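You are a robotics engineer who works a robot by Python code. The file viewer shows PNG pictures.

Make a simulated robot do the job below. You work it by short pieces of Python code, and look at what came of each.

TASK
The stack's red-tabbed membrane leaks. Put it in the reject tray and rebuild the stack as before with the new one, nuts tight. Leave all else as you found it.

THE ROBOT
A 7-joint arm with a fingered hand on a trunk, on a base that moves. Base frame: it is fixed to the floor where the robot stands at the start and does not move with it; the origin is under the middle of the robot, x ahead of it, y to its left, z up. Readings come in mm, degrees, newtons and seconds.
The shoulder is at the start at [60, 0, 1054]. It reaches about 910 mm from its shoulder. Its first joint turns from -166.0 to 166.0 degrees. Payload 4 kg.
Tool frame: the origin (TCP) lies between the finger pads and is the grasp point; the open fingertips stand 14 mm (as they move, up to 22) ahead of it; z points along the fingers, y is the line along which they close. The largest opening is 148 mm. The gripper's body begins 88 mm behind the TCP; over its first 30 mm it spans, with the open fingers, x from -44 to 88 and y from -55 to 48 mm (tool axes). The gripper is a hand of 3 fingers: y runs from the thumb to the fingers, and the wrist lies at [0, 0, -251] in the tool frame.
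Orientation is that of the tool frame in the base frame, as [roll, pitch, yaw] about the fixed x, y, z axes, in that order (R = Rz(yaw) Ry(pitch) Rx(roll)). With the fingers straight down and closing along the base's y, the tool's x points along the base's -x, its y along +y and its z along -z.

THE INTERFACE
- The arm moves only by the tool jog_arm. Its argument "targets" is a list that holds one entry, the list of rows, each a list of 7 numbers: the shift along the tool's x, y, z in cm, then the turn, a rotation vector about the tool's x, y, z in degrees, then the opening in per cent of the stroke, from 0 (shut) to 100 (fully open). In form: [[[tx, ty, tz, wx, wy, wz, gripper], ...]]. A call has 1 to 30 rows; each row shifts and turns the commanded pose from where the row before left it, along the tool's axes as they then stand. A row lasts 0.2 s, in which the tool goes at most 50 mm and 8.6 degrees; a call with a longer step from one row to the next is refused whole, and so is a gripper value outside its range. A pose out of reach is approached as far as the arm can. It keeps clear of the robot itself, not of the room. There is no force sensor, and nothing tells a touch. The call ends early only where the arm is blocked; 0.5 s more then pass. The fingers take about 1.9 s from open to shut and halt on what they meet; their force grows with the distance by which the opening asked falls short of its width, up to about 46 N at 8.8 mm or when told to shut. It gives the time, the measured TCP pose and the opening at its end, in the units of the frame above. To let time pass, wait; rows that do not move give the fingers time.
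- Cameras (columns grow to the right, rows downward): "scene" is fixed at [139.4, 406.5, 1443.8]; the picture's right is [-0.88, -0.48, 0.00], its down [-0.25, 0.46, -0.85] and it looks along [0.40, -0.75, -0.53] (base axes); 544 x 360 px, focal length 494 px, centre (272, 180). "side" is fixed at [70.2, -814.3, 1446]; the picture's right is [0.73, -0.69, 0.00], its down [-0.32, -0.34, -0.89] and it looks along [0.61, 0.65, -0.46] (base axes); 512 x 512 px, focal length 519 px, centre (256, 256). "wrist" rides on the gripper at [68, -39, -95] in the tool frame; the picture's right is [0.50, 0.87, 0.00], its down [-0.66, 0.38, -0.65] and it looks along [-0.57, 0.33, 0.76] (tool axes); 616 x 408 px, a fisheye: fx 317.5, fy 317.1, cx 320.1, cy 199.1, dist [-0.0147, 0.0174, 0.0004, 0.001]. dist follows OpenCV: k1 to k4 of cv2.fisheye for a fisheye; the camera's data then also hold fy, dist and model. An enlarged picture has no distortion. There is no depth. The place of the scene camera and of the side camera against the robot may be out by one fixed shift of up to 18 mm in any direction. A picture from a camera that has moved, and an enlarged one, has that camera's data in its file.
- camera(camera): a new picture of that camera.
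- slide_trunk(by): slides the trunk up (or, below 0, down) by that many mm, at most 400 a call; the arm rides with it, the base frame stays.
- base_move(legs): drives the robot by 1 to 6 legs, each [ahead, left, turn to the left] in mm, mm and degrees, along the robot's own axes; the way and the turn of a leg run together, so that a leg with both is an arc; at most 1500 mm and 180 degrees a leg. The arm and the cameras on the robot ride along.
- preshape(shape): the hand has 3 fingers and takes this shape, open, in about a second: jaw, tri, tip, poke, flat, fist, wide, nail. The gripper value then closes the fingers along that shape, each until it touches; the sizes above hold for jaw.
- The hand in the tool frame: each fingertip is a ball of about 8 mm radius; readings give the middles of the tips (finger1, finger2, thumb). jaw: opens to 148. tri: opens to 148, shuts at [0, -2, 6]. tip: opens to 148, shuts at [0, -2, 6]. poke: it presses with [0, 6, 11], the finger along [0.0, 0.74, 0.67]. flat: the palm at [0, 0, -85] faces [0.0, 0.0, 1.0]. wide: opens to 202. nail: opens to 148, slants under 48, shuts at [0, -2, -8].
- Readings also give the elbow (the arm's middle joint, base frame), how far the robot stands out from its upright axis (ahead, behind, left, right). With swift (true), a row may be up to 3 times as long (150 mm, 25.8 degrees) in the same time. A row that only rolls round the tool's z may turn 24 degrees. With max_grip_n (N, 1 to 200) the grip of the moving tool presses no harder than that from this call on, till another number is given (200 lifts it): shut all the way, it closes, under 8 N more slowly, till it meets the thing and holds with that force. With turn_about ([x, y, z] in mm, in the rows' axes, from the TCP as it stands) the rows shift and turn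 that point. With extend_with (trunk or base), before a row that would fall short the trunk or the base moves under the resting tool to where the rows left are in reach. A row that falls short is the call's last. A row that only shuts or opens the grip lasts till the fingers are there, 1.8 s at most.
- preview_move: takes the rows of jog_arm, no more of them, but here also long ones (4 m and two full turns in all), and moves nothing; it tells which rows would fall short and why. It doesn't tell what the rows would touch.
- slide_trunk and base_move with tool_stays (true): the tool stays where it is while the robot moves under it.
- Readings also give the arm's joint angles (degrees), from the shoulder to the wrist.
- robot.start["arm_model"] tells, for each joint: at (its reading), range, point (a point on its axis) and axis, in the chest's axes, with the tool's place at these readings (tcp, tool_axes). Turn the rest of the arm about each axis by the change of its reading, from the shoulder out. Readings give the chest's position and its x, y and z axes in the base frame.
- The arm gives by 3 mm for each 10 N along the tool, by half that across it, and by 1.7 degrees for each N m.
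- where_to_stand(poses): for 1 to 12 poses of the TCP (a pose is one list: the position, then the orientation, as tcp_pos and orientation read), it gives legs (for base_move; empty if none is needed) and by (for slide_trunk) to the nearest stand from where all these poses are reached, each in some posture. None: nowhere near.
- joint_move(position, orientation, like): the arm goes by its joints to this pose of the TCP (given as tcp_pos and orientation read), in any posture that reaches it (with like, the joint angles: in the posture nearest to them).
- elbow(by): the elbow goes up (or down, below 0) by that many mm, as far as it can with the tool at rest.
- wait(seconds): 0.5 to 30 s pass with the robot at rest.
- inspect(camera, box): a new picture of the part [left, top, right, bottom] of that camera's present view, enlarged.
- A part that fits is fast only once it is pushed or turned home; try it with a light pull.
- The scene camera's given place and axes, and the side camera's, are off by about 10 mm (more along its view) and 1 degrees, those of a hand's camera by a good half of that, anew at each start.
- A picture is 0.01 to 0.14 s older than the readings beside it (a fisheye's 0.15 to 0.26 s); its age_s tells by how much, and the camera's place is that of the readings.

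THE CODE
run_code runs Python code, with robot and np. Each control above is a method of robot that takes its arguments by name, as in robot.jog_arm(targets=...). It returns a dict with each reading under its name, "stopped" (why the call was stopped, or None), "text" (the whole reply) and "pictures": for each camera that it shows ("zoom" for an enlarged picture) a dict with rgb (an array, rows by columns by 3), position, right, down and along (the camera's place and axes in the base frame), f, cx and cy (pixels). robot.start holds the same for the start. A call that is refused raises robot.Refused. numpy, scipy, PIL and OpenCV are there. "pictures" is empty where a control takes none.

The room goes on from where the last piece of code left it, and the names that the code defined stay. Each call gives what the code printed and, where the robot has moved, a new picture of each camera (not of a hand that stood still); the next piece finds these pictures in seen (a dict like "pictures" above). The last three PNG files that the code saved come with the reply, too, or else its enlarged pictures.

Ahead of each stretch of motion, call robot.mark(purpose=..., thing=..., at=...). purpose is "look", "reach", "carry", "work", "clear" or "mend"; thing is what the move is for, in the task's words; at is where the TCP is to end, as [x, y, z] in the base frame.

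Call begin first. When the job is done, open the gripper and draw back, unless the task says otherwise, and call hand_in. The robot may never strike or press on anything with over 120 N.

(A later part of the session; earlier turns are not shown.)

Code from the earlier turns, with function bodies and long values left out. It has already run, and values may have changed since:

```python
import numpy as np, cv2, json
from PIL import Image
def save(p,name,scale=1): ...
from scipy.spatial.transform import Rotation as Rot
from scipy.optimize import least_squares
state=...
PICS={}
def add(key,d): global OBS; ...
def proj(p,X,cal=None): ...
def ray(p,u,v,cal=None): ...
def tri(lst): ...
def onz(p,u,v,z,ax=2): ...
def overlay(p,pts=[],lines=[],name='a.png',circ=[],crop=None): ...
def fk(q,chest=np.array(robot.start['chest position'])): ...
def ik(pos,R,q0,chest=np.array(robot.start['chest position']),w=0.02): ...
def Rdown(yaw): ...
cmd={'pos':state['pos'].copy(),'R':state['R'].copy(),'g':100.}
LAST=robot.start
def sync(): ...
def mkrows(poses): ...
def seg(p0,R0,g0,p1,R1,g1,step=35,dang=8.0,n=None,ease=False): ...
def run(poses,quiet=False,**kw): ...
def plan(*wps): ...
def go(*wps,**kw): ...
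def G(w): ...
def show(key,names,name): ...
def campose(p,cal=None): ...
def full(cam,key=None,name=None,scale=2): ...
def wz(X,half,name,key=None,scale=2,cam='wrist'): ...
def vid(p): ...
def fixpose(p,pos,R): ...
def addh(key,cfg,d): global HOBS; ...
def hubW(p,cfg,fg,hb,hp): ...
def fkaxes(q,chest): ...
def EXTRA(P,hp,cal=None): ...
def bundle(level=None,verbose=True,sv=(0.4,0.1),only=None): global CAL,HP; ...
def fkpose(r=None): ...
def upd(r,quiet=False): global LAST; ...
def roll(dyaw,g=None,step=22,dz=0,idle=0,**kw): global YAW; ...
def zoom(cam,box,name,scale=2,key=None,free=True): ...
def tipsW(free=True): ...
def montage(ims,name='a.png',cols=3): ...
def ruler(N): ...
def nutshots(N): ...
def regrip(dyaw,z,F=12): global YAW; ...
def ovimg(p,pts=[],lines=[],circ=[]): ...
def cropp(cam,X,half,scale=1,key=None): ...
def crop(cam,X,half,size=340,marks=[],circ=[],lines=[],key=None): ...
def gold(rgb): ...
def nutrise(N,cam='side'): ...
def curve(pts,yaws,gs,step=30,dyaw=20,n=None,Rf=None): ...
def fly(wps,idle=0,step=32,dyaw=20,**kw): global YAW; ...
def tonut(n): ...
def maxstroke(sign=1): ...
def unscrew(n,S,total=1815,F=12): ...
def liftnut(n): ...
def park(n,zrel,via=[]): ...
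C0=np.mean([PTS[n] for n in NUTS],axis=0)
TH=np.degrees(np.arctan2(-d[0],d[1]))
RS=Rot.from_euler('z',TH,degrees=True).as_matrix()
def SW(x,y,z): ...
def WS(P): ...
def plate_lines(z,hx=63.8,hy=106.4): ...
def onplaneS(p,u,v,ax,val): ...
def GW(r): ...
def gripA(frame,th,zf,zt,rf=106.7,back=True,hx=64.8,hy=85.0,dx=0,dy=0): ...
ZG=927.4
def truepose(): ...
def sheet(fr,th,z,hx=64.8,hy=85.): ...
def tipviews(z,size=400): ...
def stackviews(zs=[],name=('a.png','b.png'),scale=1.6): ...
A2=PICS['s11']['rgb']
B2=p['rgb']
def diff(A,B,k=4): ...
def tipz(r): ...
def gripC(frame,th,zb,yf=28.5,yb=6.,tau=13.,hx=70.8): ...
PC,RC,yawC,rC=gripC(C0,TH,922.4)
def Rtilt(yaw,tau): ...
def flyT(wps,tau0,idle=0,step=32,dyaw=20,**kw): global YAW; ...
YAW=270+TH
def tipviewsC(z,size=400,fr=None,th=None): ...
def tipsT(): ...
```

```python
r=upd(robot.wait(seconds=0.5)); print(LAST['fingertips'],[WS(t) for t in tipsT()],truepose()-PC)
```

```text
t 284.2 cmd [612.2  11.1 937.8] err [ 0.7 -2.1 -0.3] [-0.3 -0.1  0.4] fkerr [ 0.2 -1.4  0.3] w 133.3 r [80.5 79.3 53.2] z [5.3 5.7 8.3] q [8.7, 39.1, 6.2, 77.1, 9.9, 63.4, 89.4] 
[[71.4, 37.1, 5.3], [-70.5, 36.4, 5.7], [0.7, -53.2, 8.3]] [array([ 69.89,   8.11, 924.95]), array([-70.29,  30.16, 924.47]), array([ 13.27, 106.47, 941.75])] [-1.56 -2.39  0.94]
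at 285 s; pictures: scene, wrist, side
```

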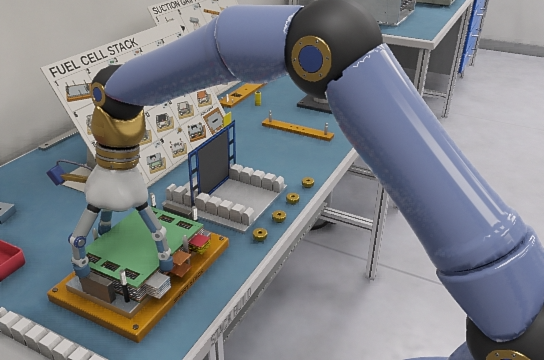

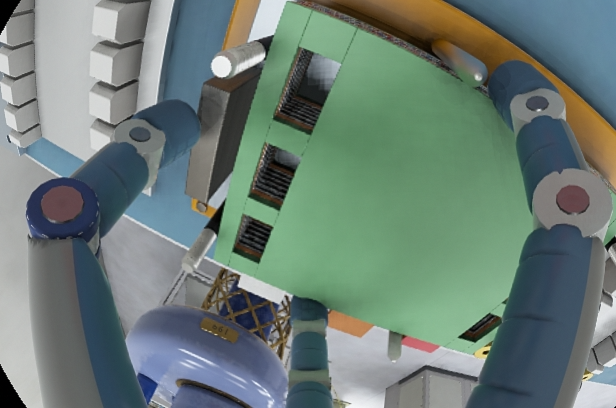

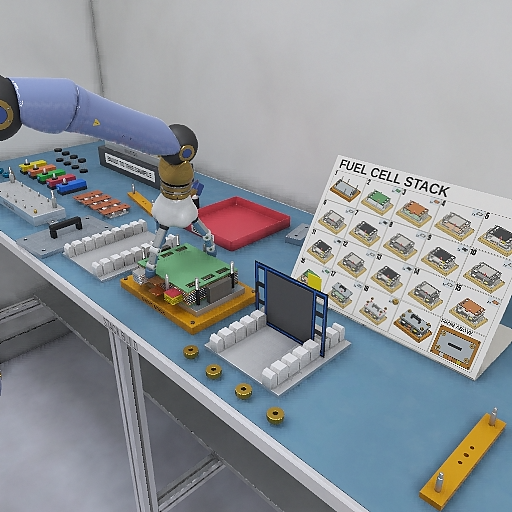

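```python
robot.mark(purpose='carry',thing='insulator and collector',at=[600,270,915])
go(dict(p=cmd['pos']+[0,0,8],n=4),dict(n=2))
print(LAST['fingertips'],[WS(t) for t in tipsT()],truepose()-cmd['pos'])
stackviews([ZG+8])
```

```text
t 286.7 cmd [612.2  11.1 945.8] err [-0.1 -0.7 -0.7] [-0.2 -0.2  0.5] fkerr [ 0.9 -1.4 -0.3] w 132.7 r [80.3 79.3 53.2] z [6.2 5.7 8.3] q [8.7, 38.6, 6.2, 76.6, 9.9, 64.2, 89.5] 
[[71.5, 36.5, 6.2], [-70.5, 36.4, 5.7], [0.7, -53.2, 8.3]] [array([ 70.15,   9.86, 931.59]), array([-70.29,  30.91, 931.61]), array([ 13.11, 107.33, 949.17])] [ 0.06 -1.04 -0.34]
at 288 s; pictures: scene, wrist, side, a.png, b.png
```

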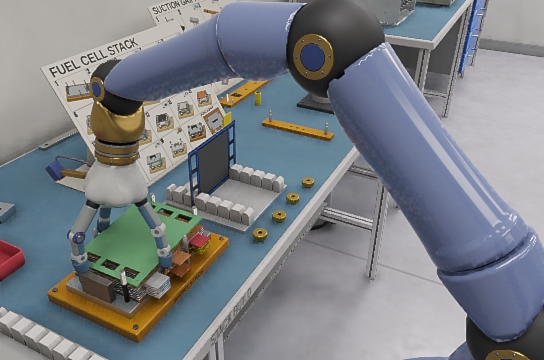

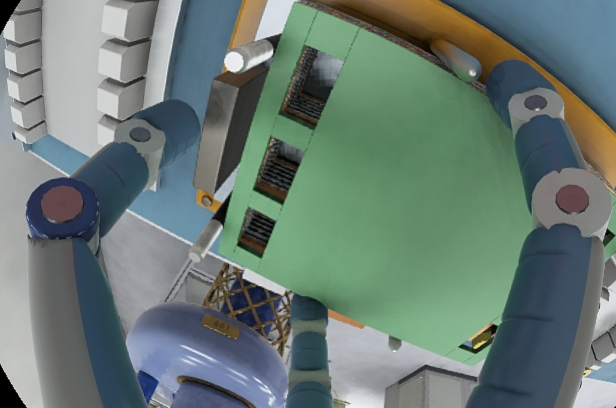

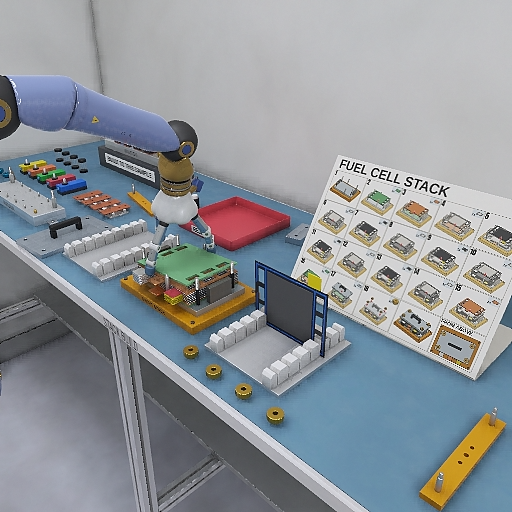

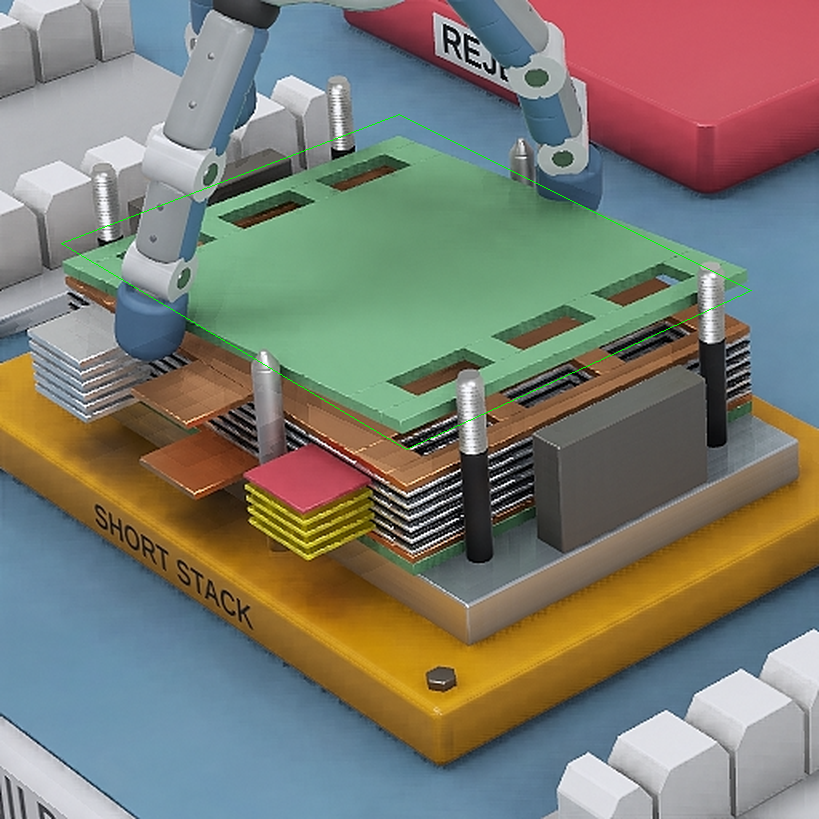

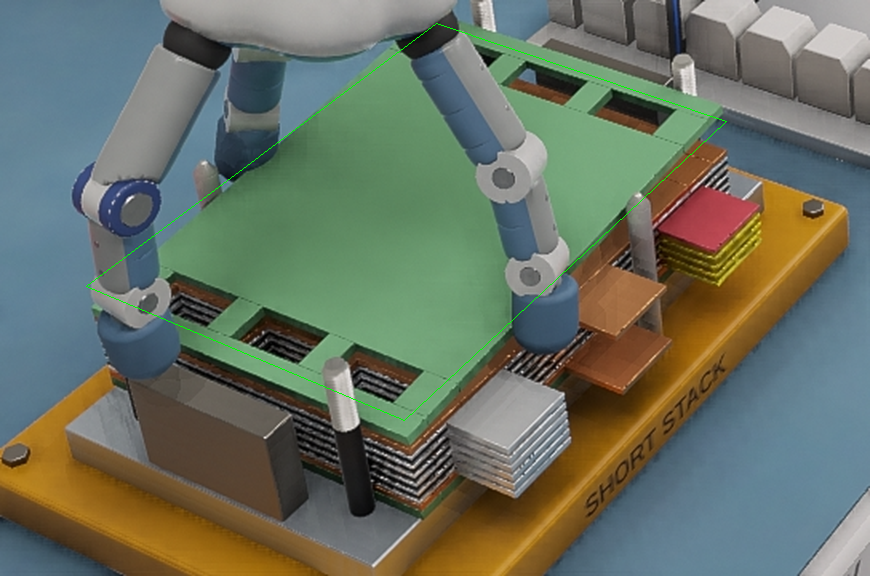

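```python
go(dict(p=cmd['pos']+RS@[0,-4,0],n=3),dict(n=3))
print(LAST['fingertips'],[WS(t) for t in tipsT()],truepose()-cmd['pos'])
stackviews([ZG+8])
```

```text
t 291.7 cmd [612.3   7.1 945.8] err [ 1.1 -0.5 -0.1] [ 0.  -0.   0.5] fkerr [1.3 1.6 0.1] w 132.3 r [78.8 79.9 53.2] z [6.  5.8 8.3] q [8.9, 38.8, 6.2, 76.2, 10.1, 64.6, 89.2] 
[[71.3, 33.6, 6.0], [-71.5, 35.7, 5.8], [0.7, -53.2, 8.3]] [array([ 70.97,  10.32, 932.35]), array([-70.56,  29.43, 932.08]), array([ 13.77, 104.95, 949.64])] [ 0.65  0.6  -0.06]
at 293 s; pictures: scene, wrist, side, a.png, b.png
```

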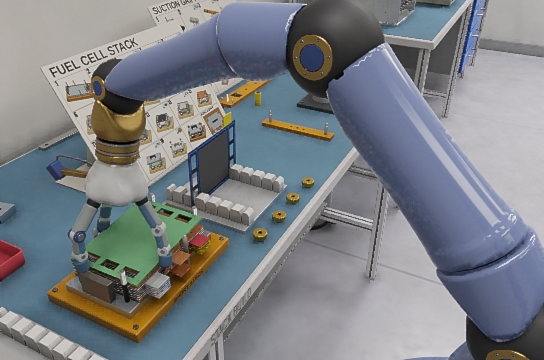

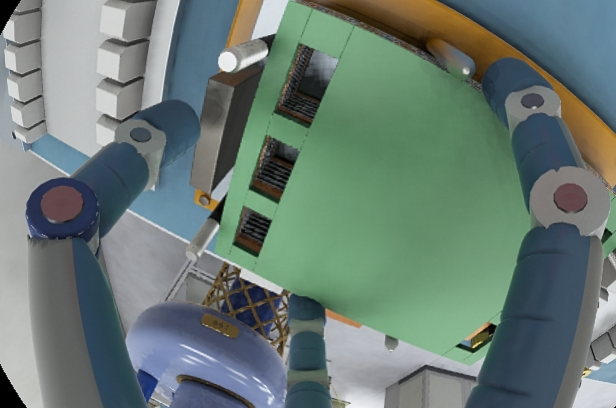

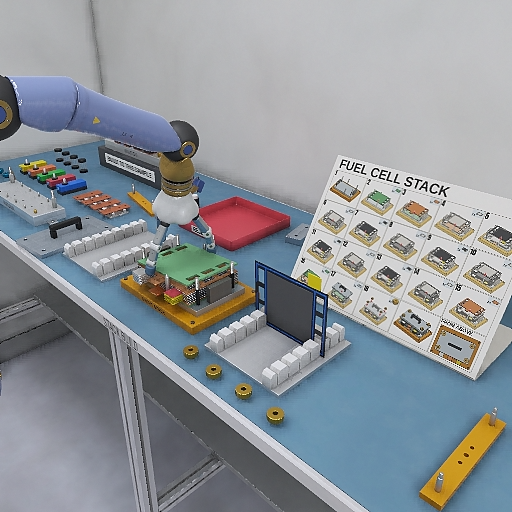

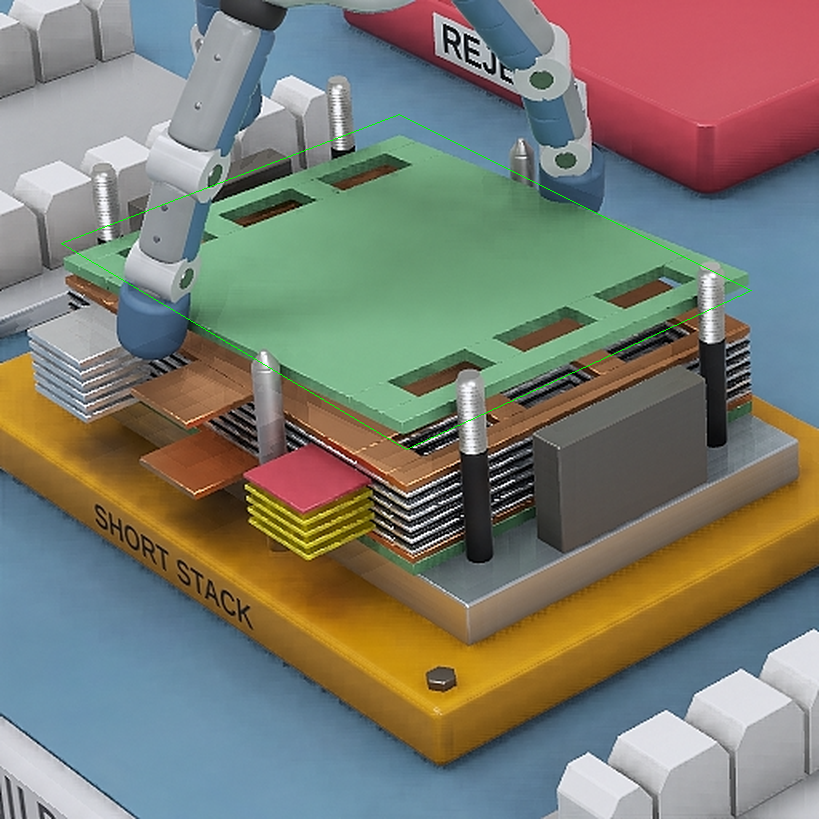

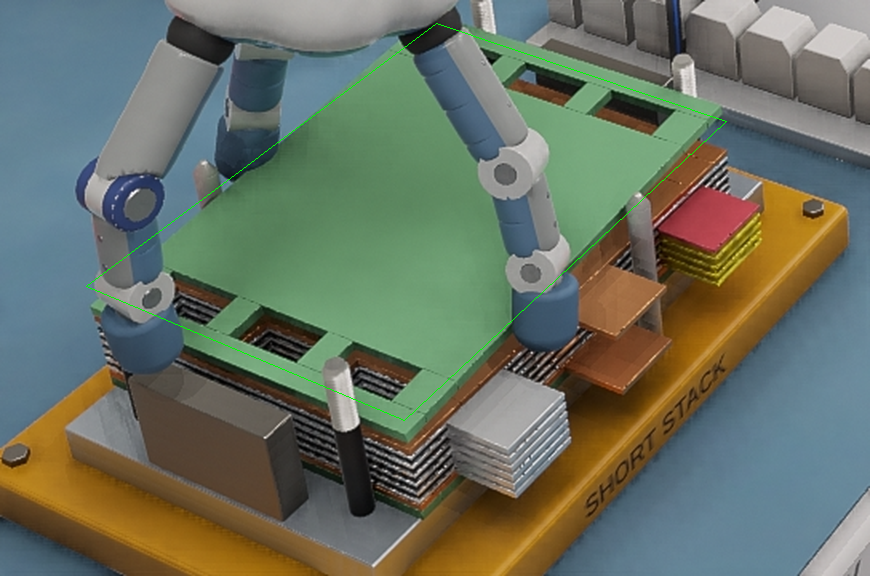

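```python
A=full('wrist')['rgb']
go(dict(p=cmd['pos']+RS@[0,-0.6,10],n=4),dict(n=2))
print(LAST['fingertips'],[WS(t) for t in tipsT()],truepose()-cmd['pos'])
B=full('wrist')['rgb']; Image.fromarray(np.vstack([A,B])).save('c.png')
stackviews([ZG+18])
```

```text
t 297.0 cmd [612.3   6.5 955.8] err [ 0.3 -0.5 -0.3] [ 0.  -0.   0.4] fkerr [ 0.4  0.7 -1. ] w 131.8 r [78.8 79.  53.2] z [6.  6.6 8.3] q [9.0, 38.2, 6.1, 75.6, 10.1, 65.9, 89.4] 
[[71.3, 33.6, 6.0], [-70.8, 35.1, 6.6], [0.7, -53.2, 8.3]] [array([ 70.33,   9.3 , 941.59]), array([-70.36,  29.31, 940.66]), array([ 13.3 , 104.02, 958.87])] [ 0.12  0.28 -0.83]
at 299 s; pictures: scene, wrist, side, c.png, a.png, b.png
```

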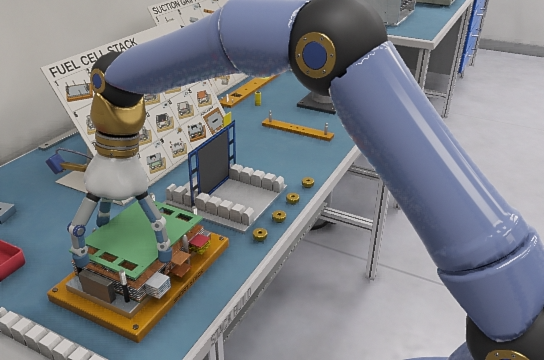

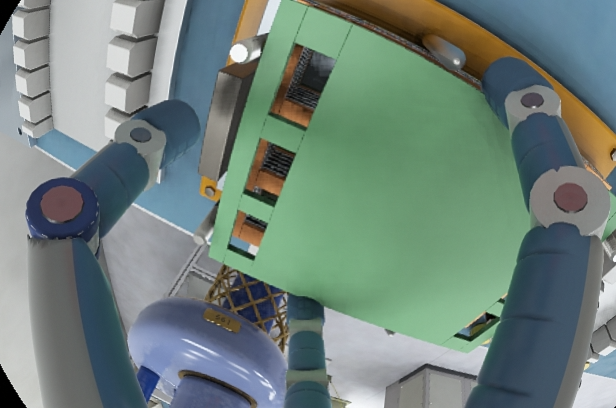

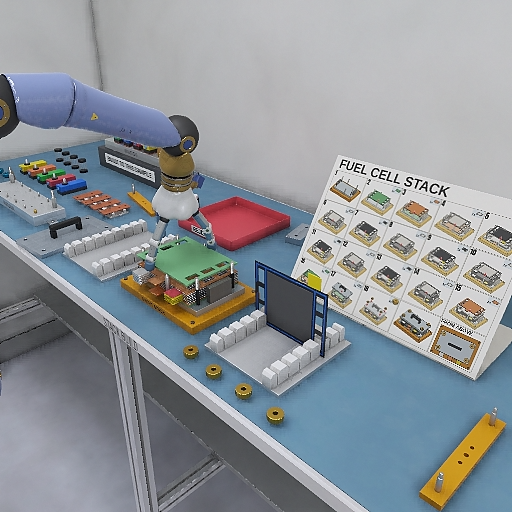

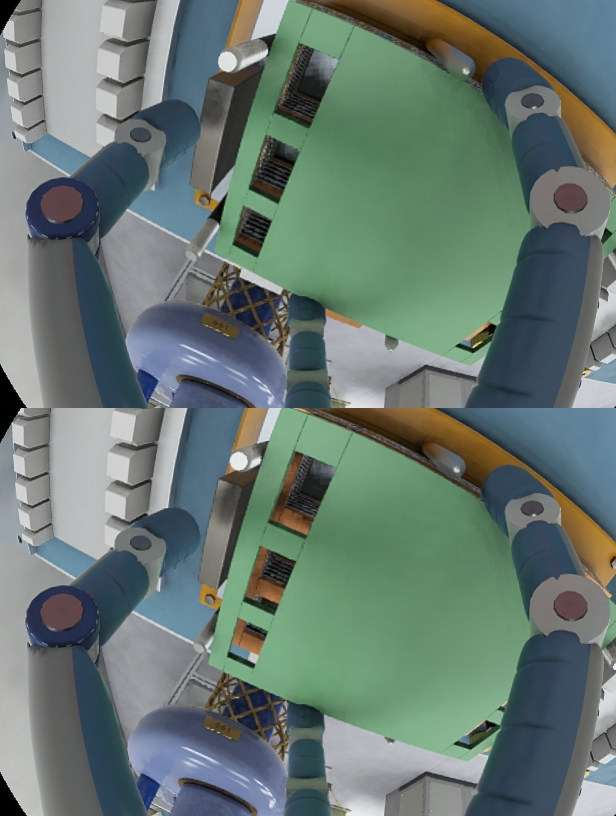

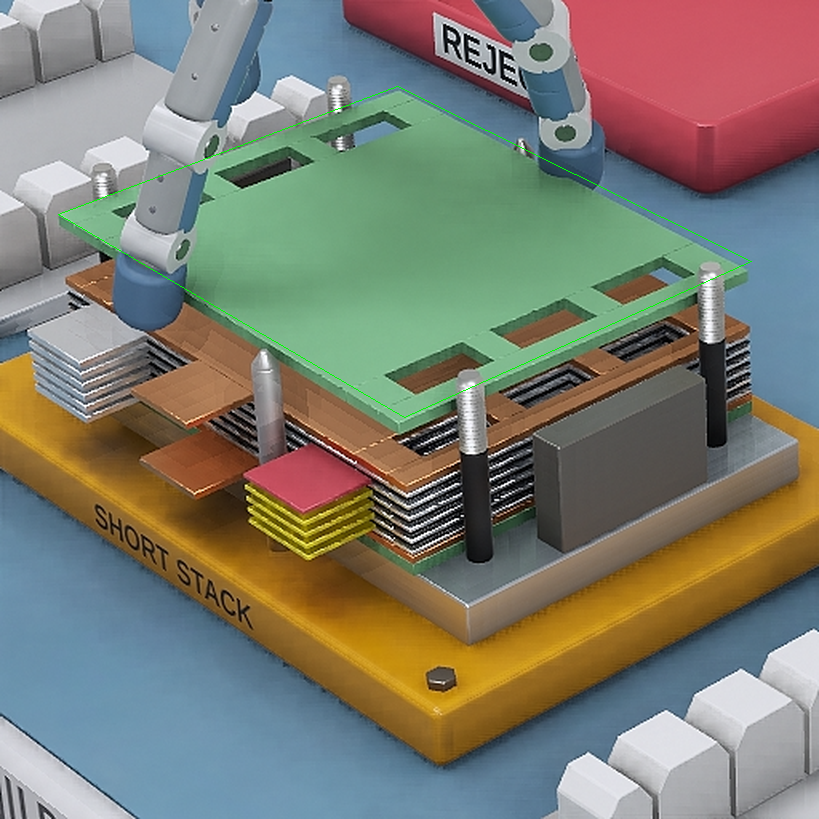

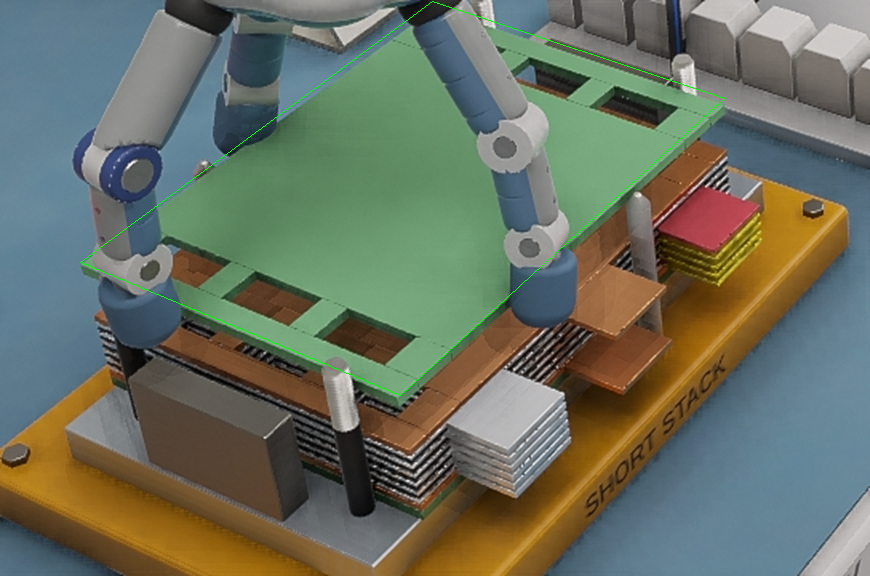

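```python
CORN={'FL':(-64.8,85,0),'FR':(-64.8,-85,0),'BL':(64.8,85,0),'BR':(64.8,-85,0)}
def fitsheet(obs,x0=None,model=CORN,verbose=True):
    """obs: list of (pic, name, u, v); returns centre (world) and rotation"""
    obs=[(PICS[o[0]] if isinstance(o[0],str) else o[0],)+tuple(o[1:]) for o in obs]
    def f(x):
        R=RS@Rot.from_rotvec(np.radians(x[3:])).as_matrix(); return np.concatenate([proj(p,x[:3]+R@np.array(model[n],float))[0]-[u,v] for p,n,u,v in obs])
    s=least_squares(f,np.r_[SW(0,0,940),0,0,0] if x0 is None else np.r_[x0,0,0,0]); R=RS@Rot.from_rotvec(np.radians(s.x[3:])).as_matrix()
    if verbose: print('centre',np.round(s.x[:3],1),'in stack frame',np.round(WS(s.x[:3]),1),'rot',np.round(s.x[3:],2),'rms',round(float(np.sqrt((s.fun**2).mean())),1))
    return s.x[:3],R
c,R=fitsheet([('t','FL',59,216),('t','FR',403,415),('t','BR',745,268),('t','BL',396,92),('t2','BL',81,263),('t2','FL',402,398),('t2','FR',724,103)])
montage([crop('side',SW(-45,-87,942),9,500),crop('side',SW(45,-87,942),9,500),crop('wrist',SW(45,87,944),40,500),crop('wrist',SW(-45,87,944),30,500),crop('wrist',SW(67,27,942),35,500),crop('side',SW(-67,-27,941),9,500)])
```

```text
centre [608.2 -43.9 944.5] in stack frame [ -0.5   0.4 944.5] rot [-0.01  0.5  -0.12] rms 2.4
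at 305 s; pictures: a.png
```

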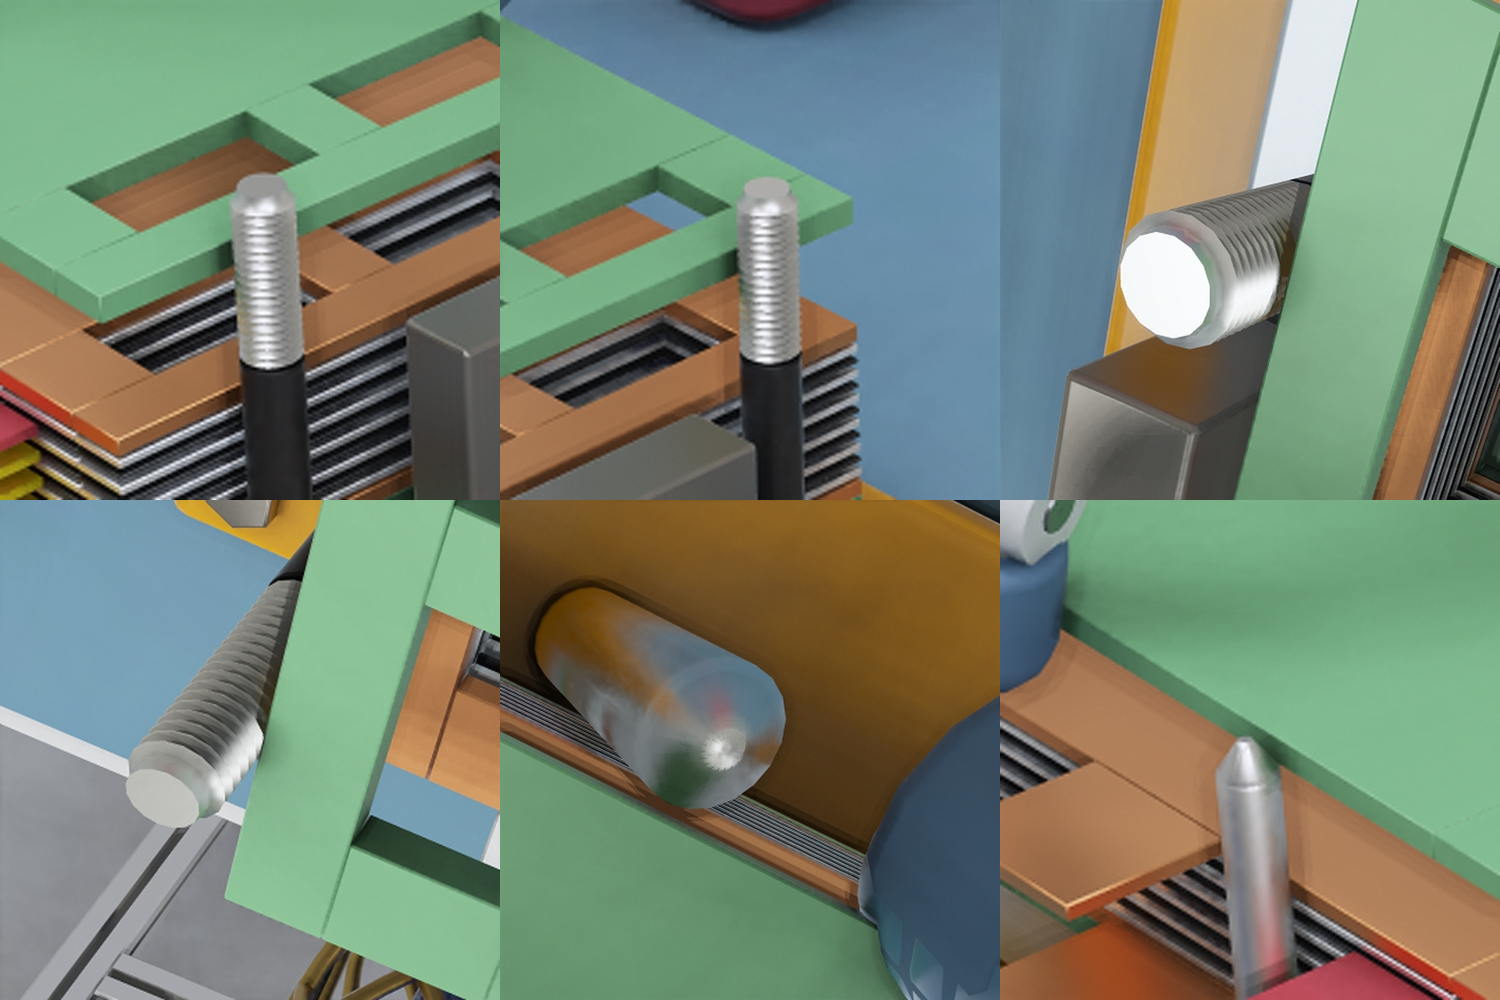

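```python
go(dict(p=cmd['pos']+[0,0,17],n=6),dict(n=2))
print(LAST['fingertips'],[WS(t) for t in tipsT()],truepose()-cmd['pos'])
p=zoom('side',[128,225,248,315],None,key='t',scale=1.6); ovimg(p,lines=[sheet(C0,TH,961.5)]).save('a.png')
```

```text
t 308.3 cmd [612.3   6.5 972.8] err [ 1.5 -1.2 -0.3] [ 0.1 -0.   0.4] fkerr [ 0.  -0.4  0.6] w 131.3 r [78.8 78.1 53.2] z [6.  6.  8.3] q [9.0, 37.1, 5.9, 74.1, 10.2, 68.4, 89.9] 
[[71.3, 33.6, 6.0], [-70.8, 33.0, 6.0], [0.7, -53.2, 8.3]] [array([ 70.67,   8.48, 959.27]), array([-69.73,  30.38, 959.41]), array([ 13.64, 103.17, 976.71])] [ 0.48 -0.56 -0.12]
at 309 s; pictures: scene, wrist, side, a.png
```

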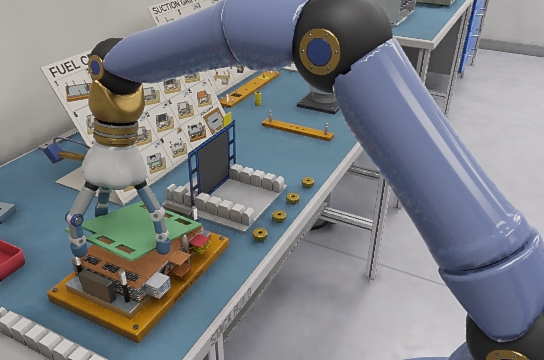

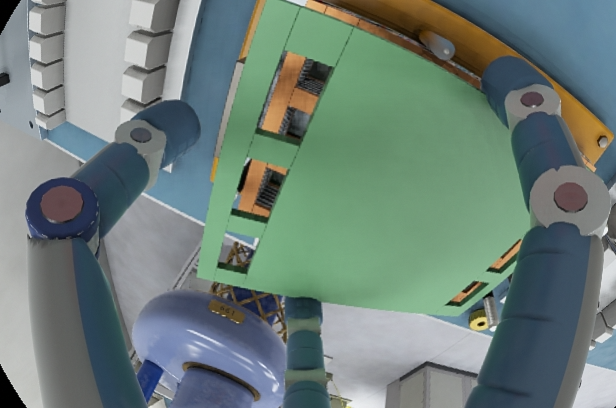

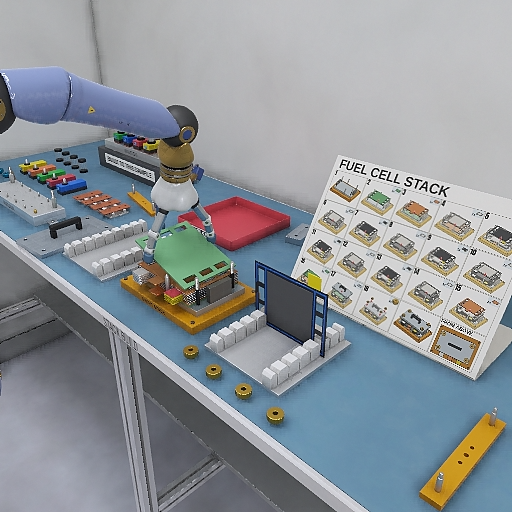

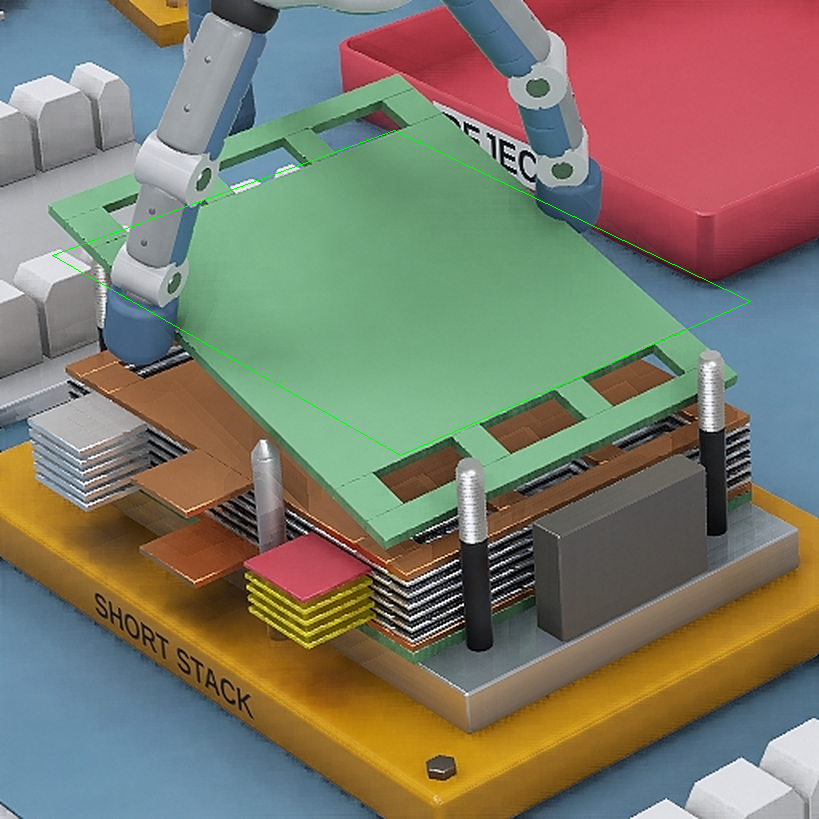

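```python
p=zoom('side',[128,225,248,315],None,key='t',scale=1.6); ovimg(p).save('a.png')
p=zoom('scene',[60,185,225,305],None,key='t2',scale=1.6); ovimg(p).save('b.png')
```

```text
at 312 s; pictures: a.png, b.png
```

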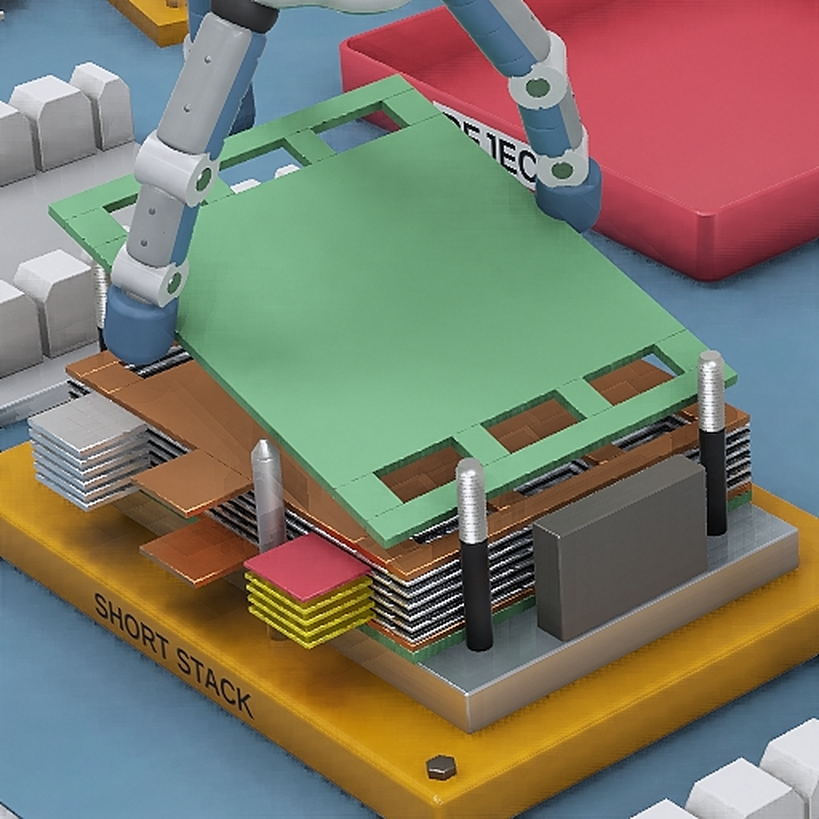

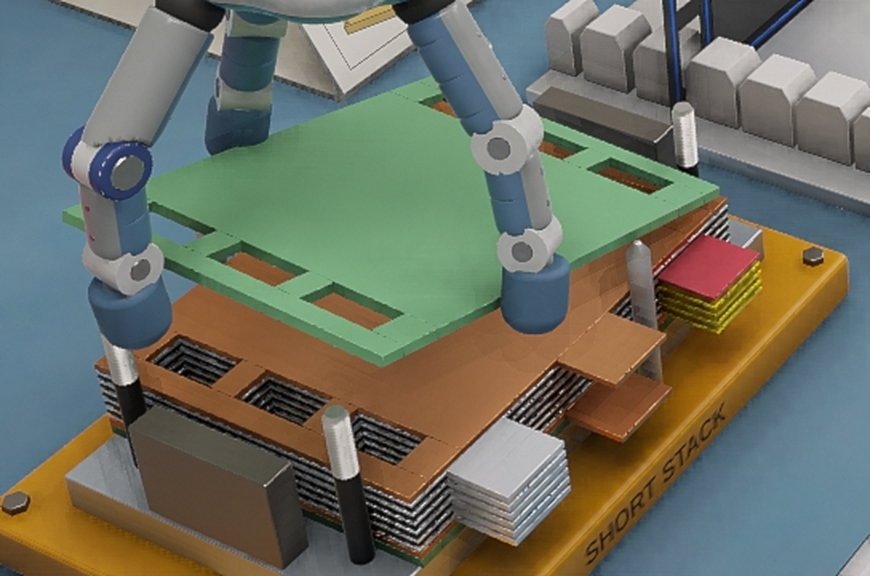

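```python
c,R=fitsheet([('t','FL',49,208),('t','FR',386,542),('t','BR',737,375),('t','BL',397,73),('t2','BL',62,210),('t2','FL',383,355),('t2','FR',719,185)])
for n,v in CORN.items(): print(n,WS(c+R@np.array(v)))
T=tipsT(); print('tips in sheet frame (z from its top):',[R.T@(t-c) for t in T])
print('thumb ray',R.T@state['R']@[0,-1,0])
```

```text
centre [607.9 -42.7 957.5] in stack frame [ -0.8   1.6 957.5] rot [15.69 -2.04 -1.11] rms 1.5
FL [-64.3   84.98 978.43]
FR [-66.72 -78.66 932.41]
BL [ 65.19  81.87 982.65]
BR [ 62.77 -81.76 936.62]
tips in sheet frame (z from its top): [array([71.28,  8.09, -2.91]), array([-69.53,  27.21,  -3.38]), array([ 12.58, 103.15,  -9.55])]
thumb ray [ 0.13  0.99 -0.05]
at 314 s; pictures: none, as the robot has not moved
```

```python
A=full('wrist')['rgb']
go(dict(p=cmd['pos']+[0,0,10],n=4),dict(n=3))
print(LAST['fingertips'])
B=full('wrist')['rgb']; Image.fromarray(np.hstack([A,B])).save('c.png')
p=zoom('side',[128,225,248,315],None,key='t',scale=1.6); ovimg(p).save('a.png')
p=zoom('scene',[60,185,225,305],None,key='t2',scale=1.6); ovimg(p).save('b.png')
```

```text
t 317.8 cmd [612.3   6.5 982.8] err [ 1.  -1.1 -0.9] [ 0.1 -0.   0.4] fkerr [ 1.   1.  -0.3] w 131.3 r [78.8 78.1 53.2] z [6.  6.  8.3] q [8.8, 36.9, 5.9, 72.8, 10.1, 69.9, 90.2] 
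[[71.3, 33.6, 6.0], [-70.8, 33.0, 6.0], [0.7, -53.2, 8.3]]
at 319 s; pictures: scene, wrist, side, c.png, a.png, b.png
```

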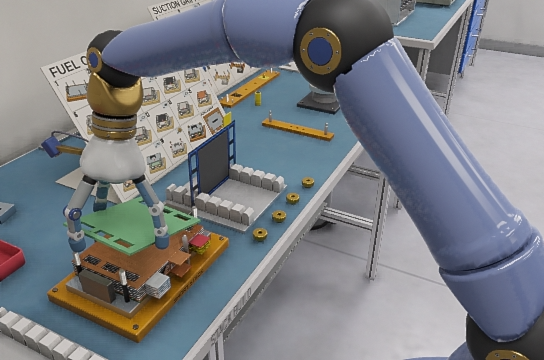

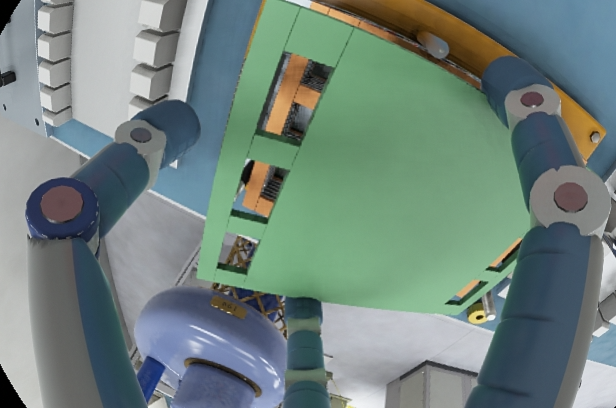

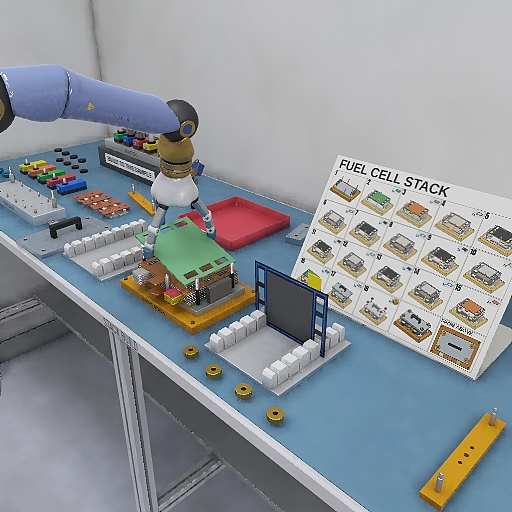

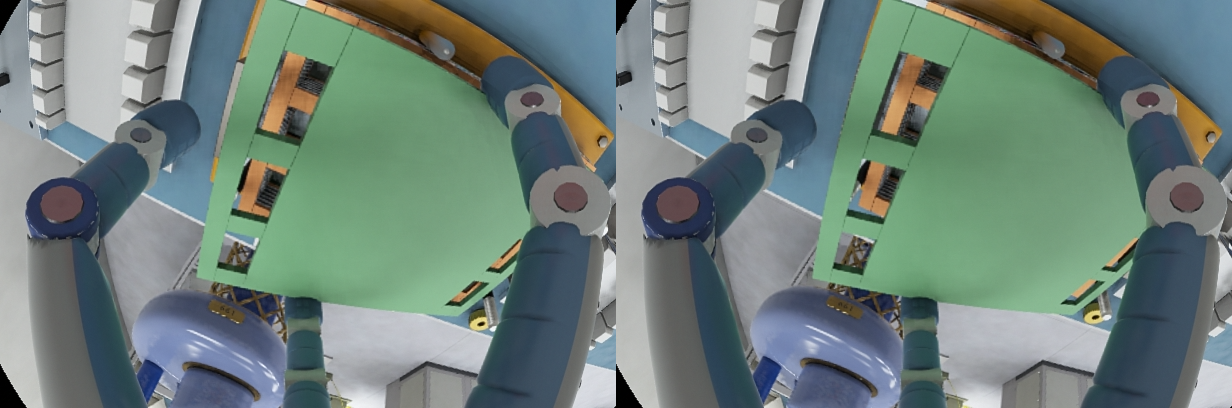

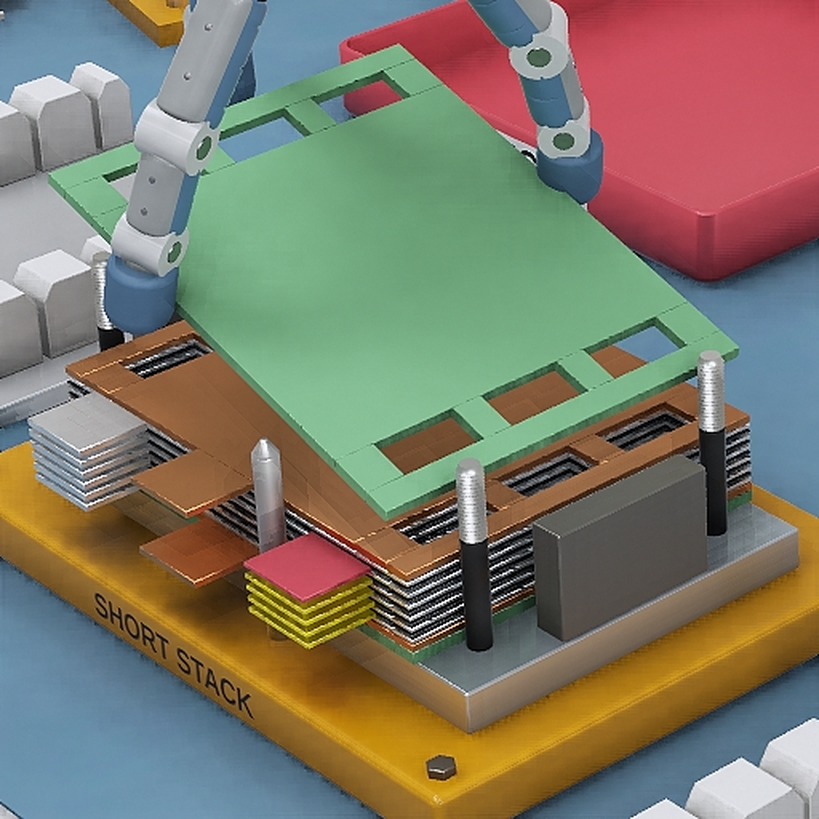

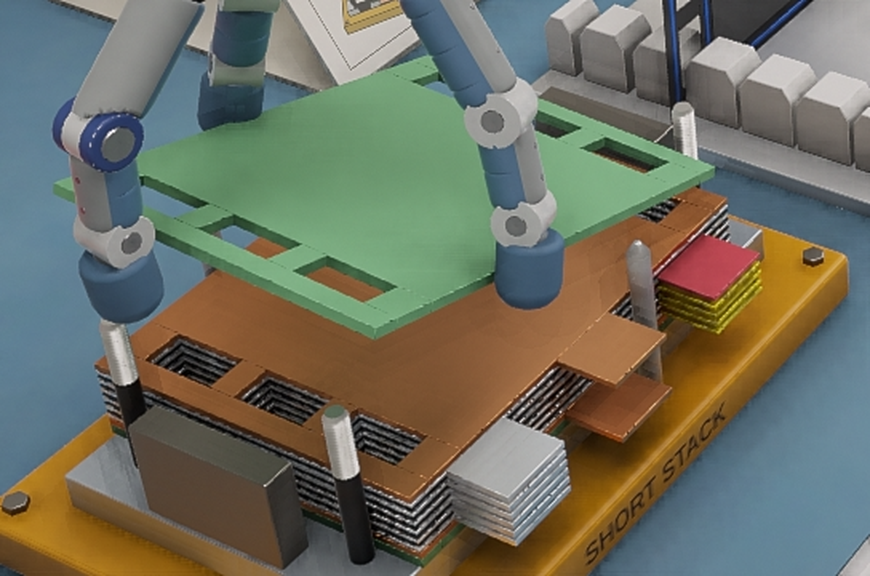

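```python
print(LAST['stands out'],LAST['robot x, y, heading'])
print('leg foot',onz('w0h',638,487,0),'other leg',onz('w0h',268,272,0))
print('pod front at z=50,150,250',[onz('w0h',720,468,z) for z in (50,150,250)],[onz('w0h',640,400,z) for z in (50,150,250)])
print('skirt',[onz('w0h',800,555,z) for z in (500,650,800)])
print(robot.where_to_stand(poses=[[700,270,905,180,0,-8],[614,11,940,180,0,-8]]))
save(PICS['w4h'],'a.png',1.2)
p=zoom('side',[0,290,230,512],'b.png',key='t',scale=1.3)
```

```text
[709.0, 285.0, 314.0, 261.0] [-4.2, -0.5, 0.1]
leg foot [452.14  -7.71   0.  ] other leg [  474.95 -1142.26     0.  ]
pod front at z=50,150,250 [array([242.61, 200.3 ,  50.  ]), array([237.24, 158.78, 150.  ]), array([231.88, 117.25, 250.  ])] [array([ 219.39, -152.02,   50.  ]), array([ 216.11, -161.87,  150.  ]), array([ 212.84, -171.72,  250.  ])]
skirt [array([271.8 , 339.07, 500.  ]), array([251.68, 203.02, 650.  ]), array([231.55,  66.97, 800.  ])]
{'stopped': None, 'text': 'legs: [[150.0, 75.0, 0.0]]\nby: 0.0', 'legs': [[150.0, 75.0, 0.0]], 'by': 0.0, 'pictures': {}}
at 322 s; pictures: scene, wrist, side, a.png, b.png
```

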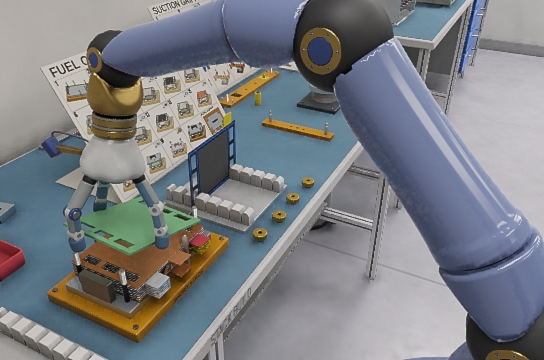

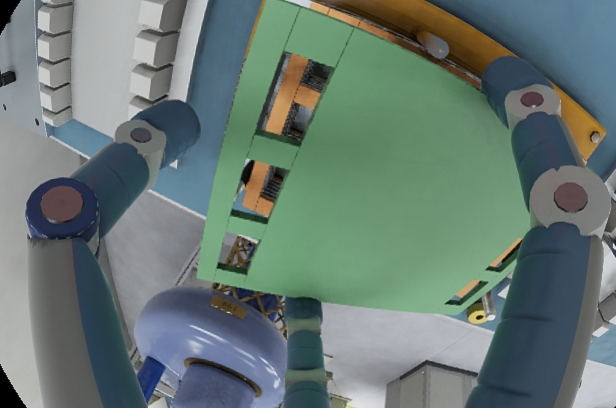

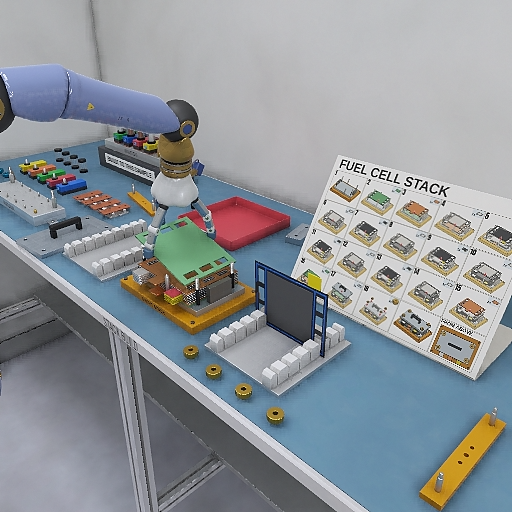

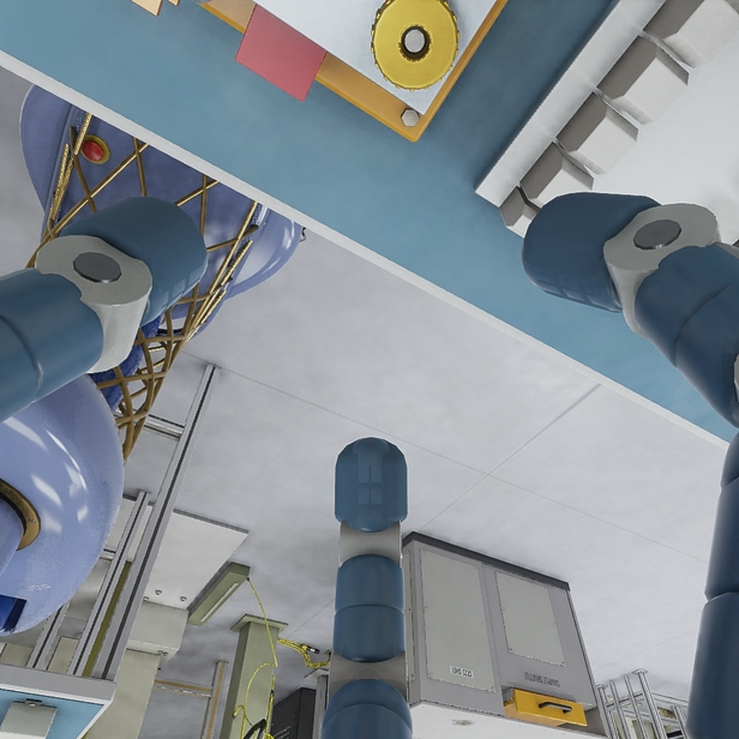

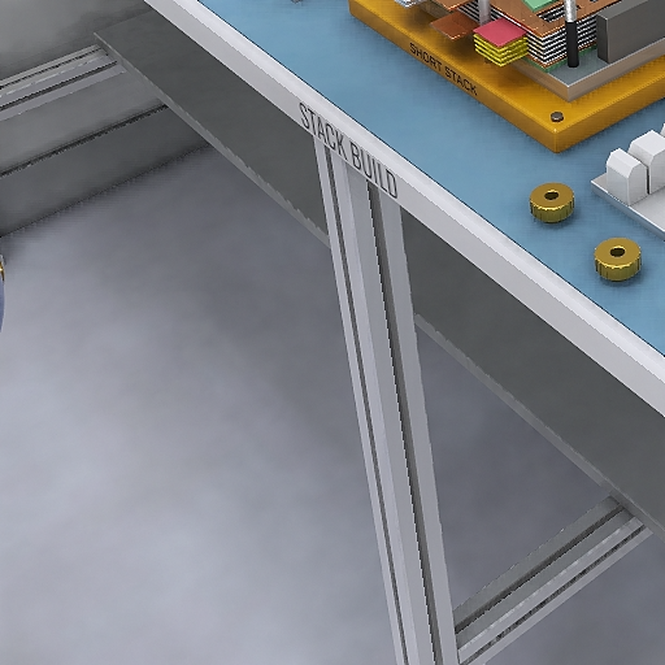

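```python
def about(pt_tool,pworld,R): return np.array(pworld,float)-R@np.array(pt_tool,float)
PIN=np.array([0,33.3,6.0]); pw=cmd['pos']+cmd['R']@PIN
# sheet in the tool frame (from the last fit, taken 10 mm lower)
tp=truepose(); HELD=(state['R'].T@(c+[0,0,10]-tp),state['R'].T@R); print(HELD[0])
robot.mark(purpose='carry',thing='green insulator',at=[699,265,895])
ps=[]
for s in np.linspace(0,1,7)[1:]:
    e=3*s*s-2*s**3; Rr=Rtilt(yawC,13-15.7*e); ps.append((about(PIN,pw+[0,6*e,10*e],Rr),Rr,cmd['g']))
run(ps+[ps[-1]]); TAU=-2.7
A=full('wrist')['rgb']
h0=LAST['robot x, y, heading']
r=robot.base_move(legs=[[100,80,0]]); print(r['robot x, y, heading'],r['stopped'],r['tcp_pos'],r['orientation'],r['stands out'])
upd(r,True); B=full('wrist')['rgb']; Image.fromarray(np.hstack([A,B])).save('c.png')
```

```text
[ 1.68 51.82  3.16]
t 326.0 cmd [612.7  14.9 983.9] err [ 0.6  0.1 -0.4] [ 0.4 -0.2  0.3] fkerr [0.4 0.9 0.3] w 131.3 r [78.8 78.1 53.2] z [6.  6.  8.3] q [-2.6, 37.7, 0.0, 69.8, -2.5, 72.8, 101.2] 
[98.4, 80.1, 0.0] None [712.4, 94.2, 982.8] [177.7, -0.1, -7.8] [713.0, 347.0, 324.0, 324.0]
at 332 s; pictures: scene, wrist, side, c.png
```

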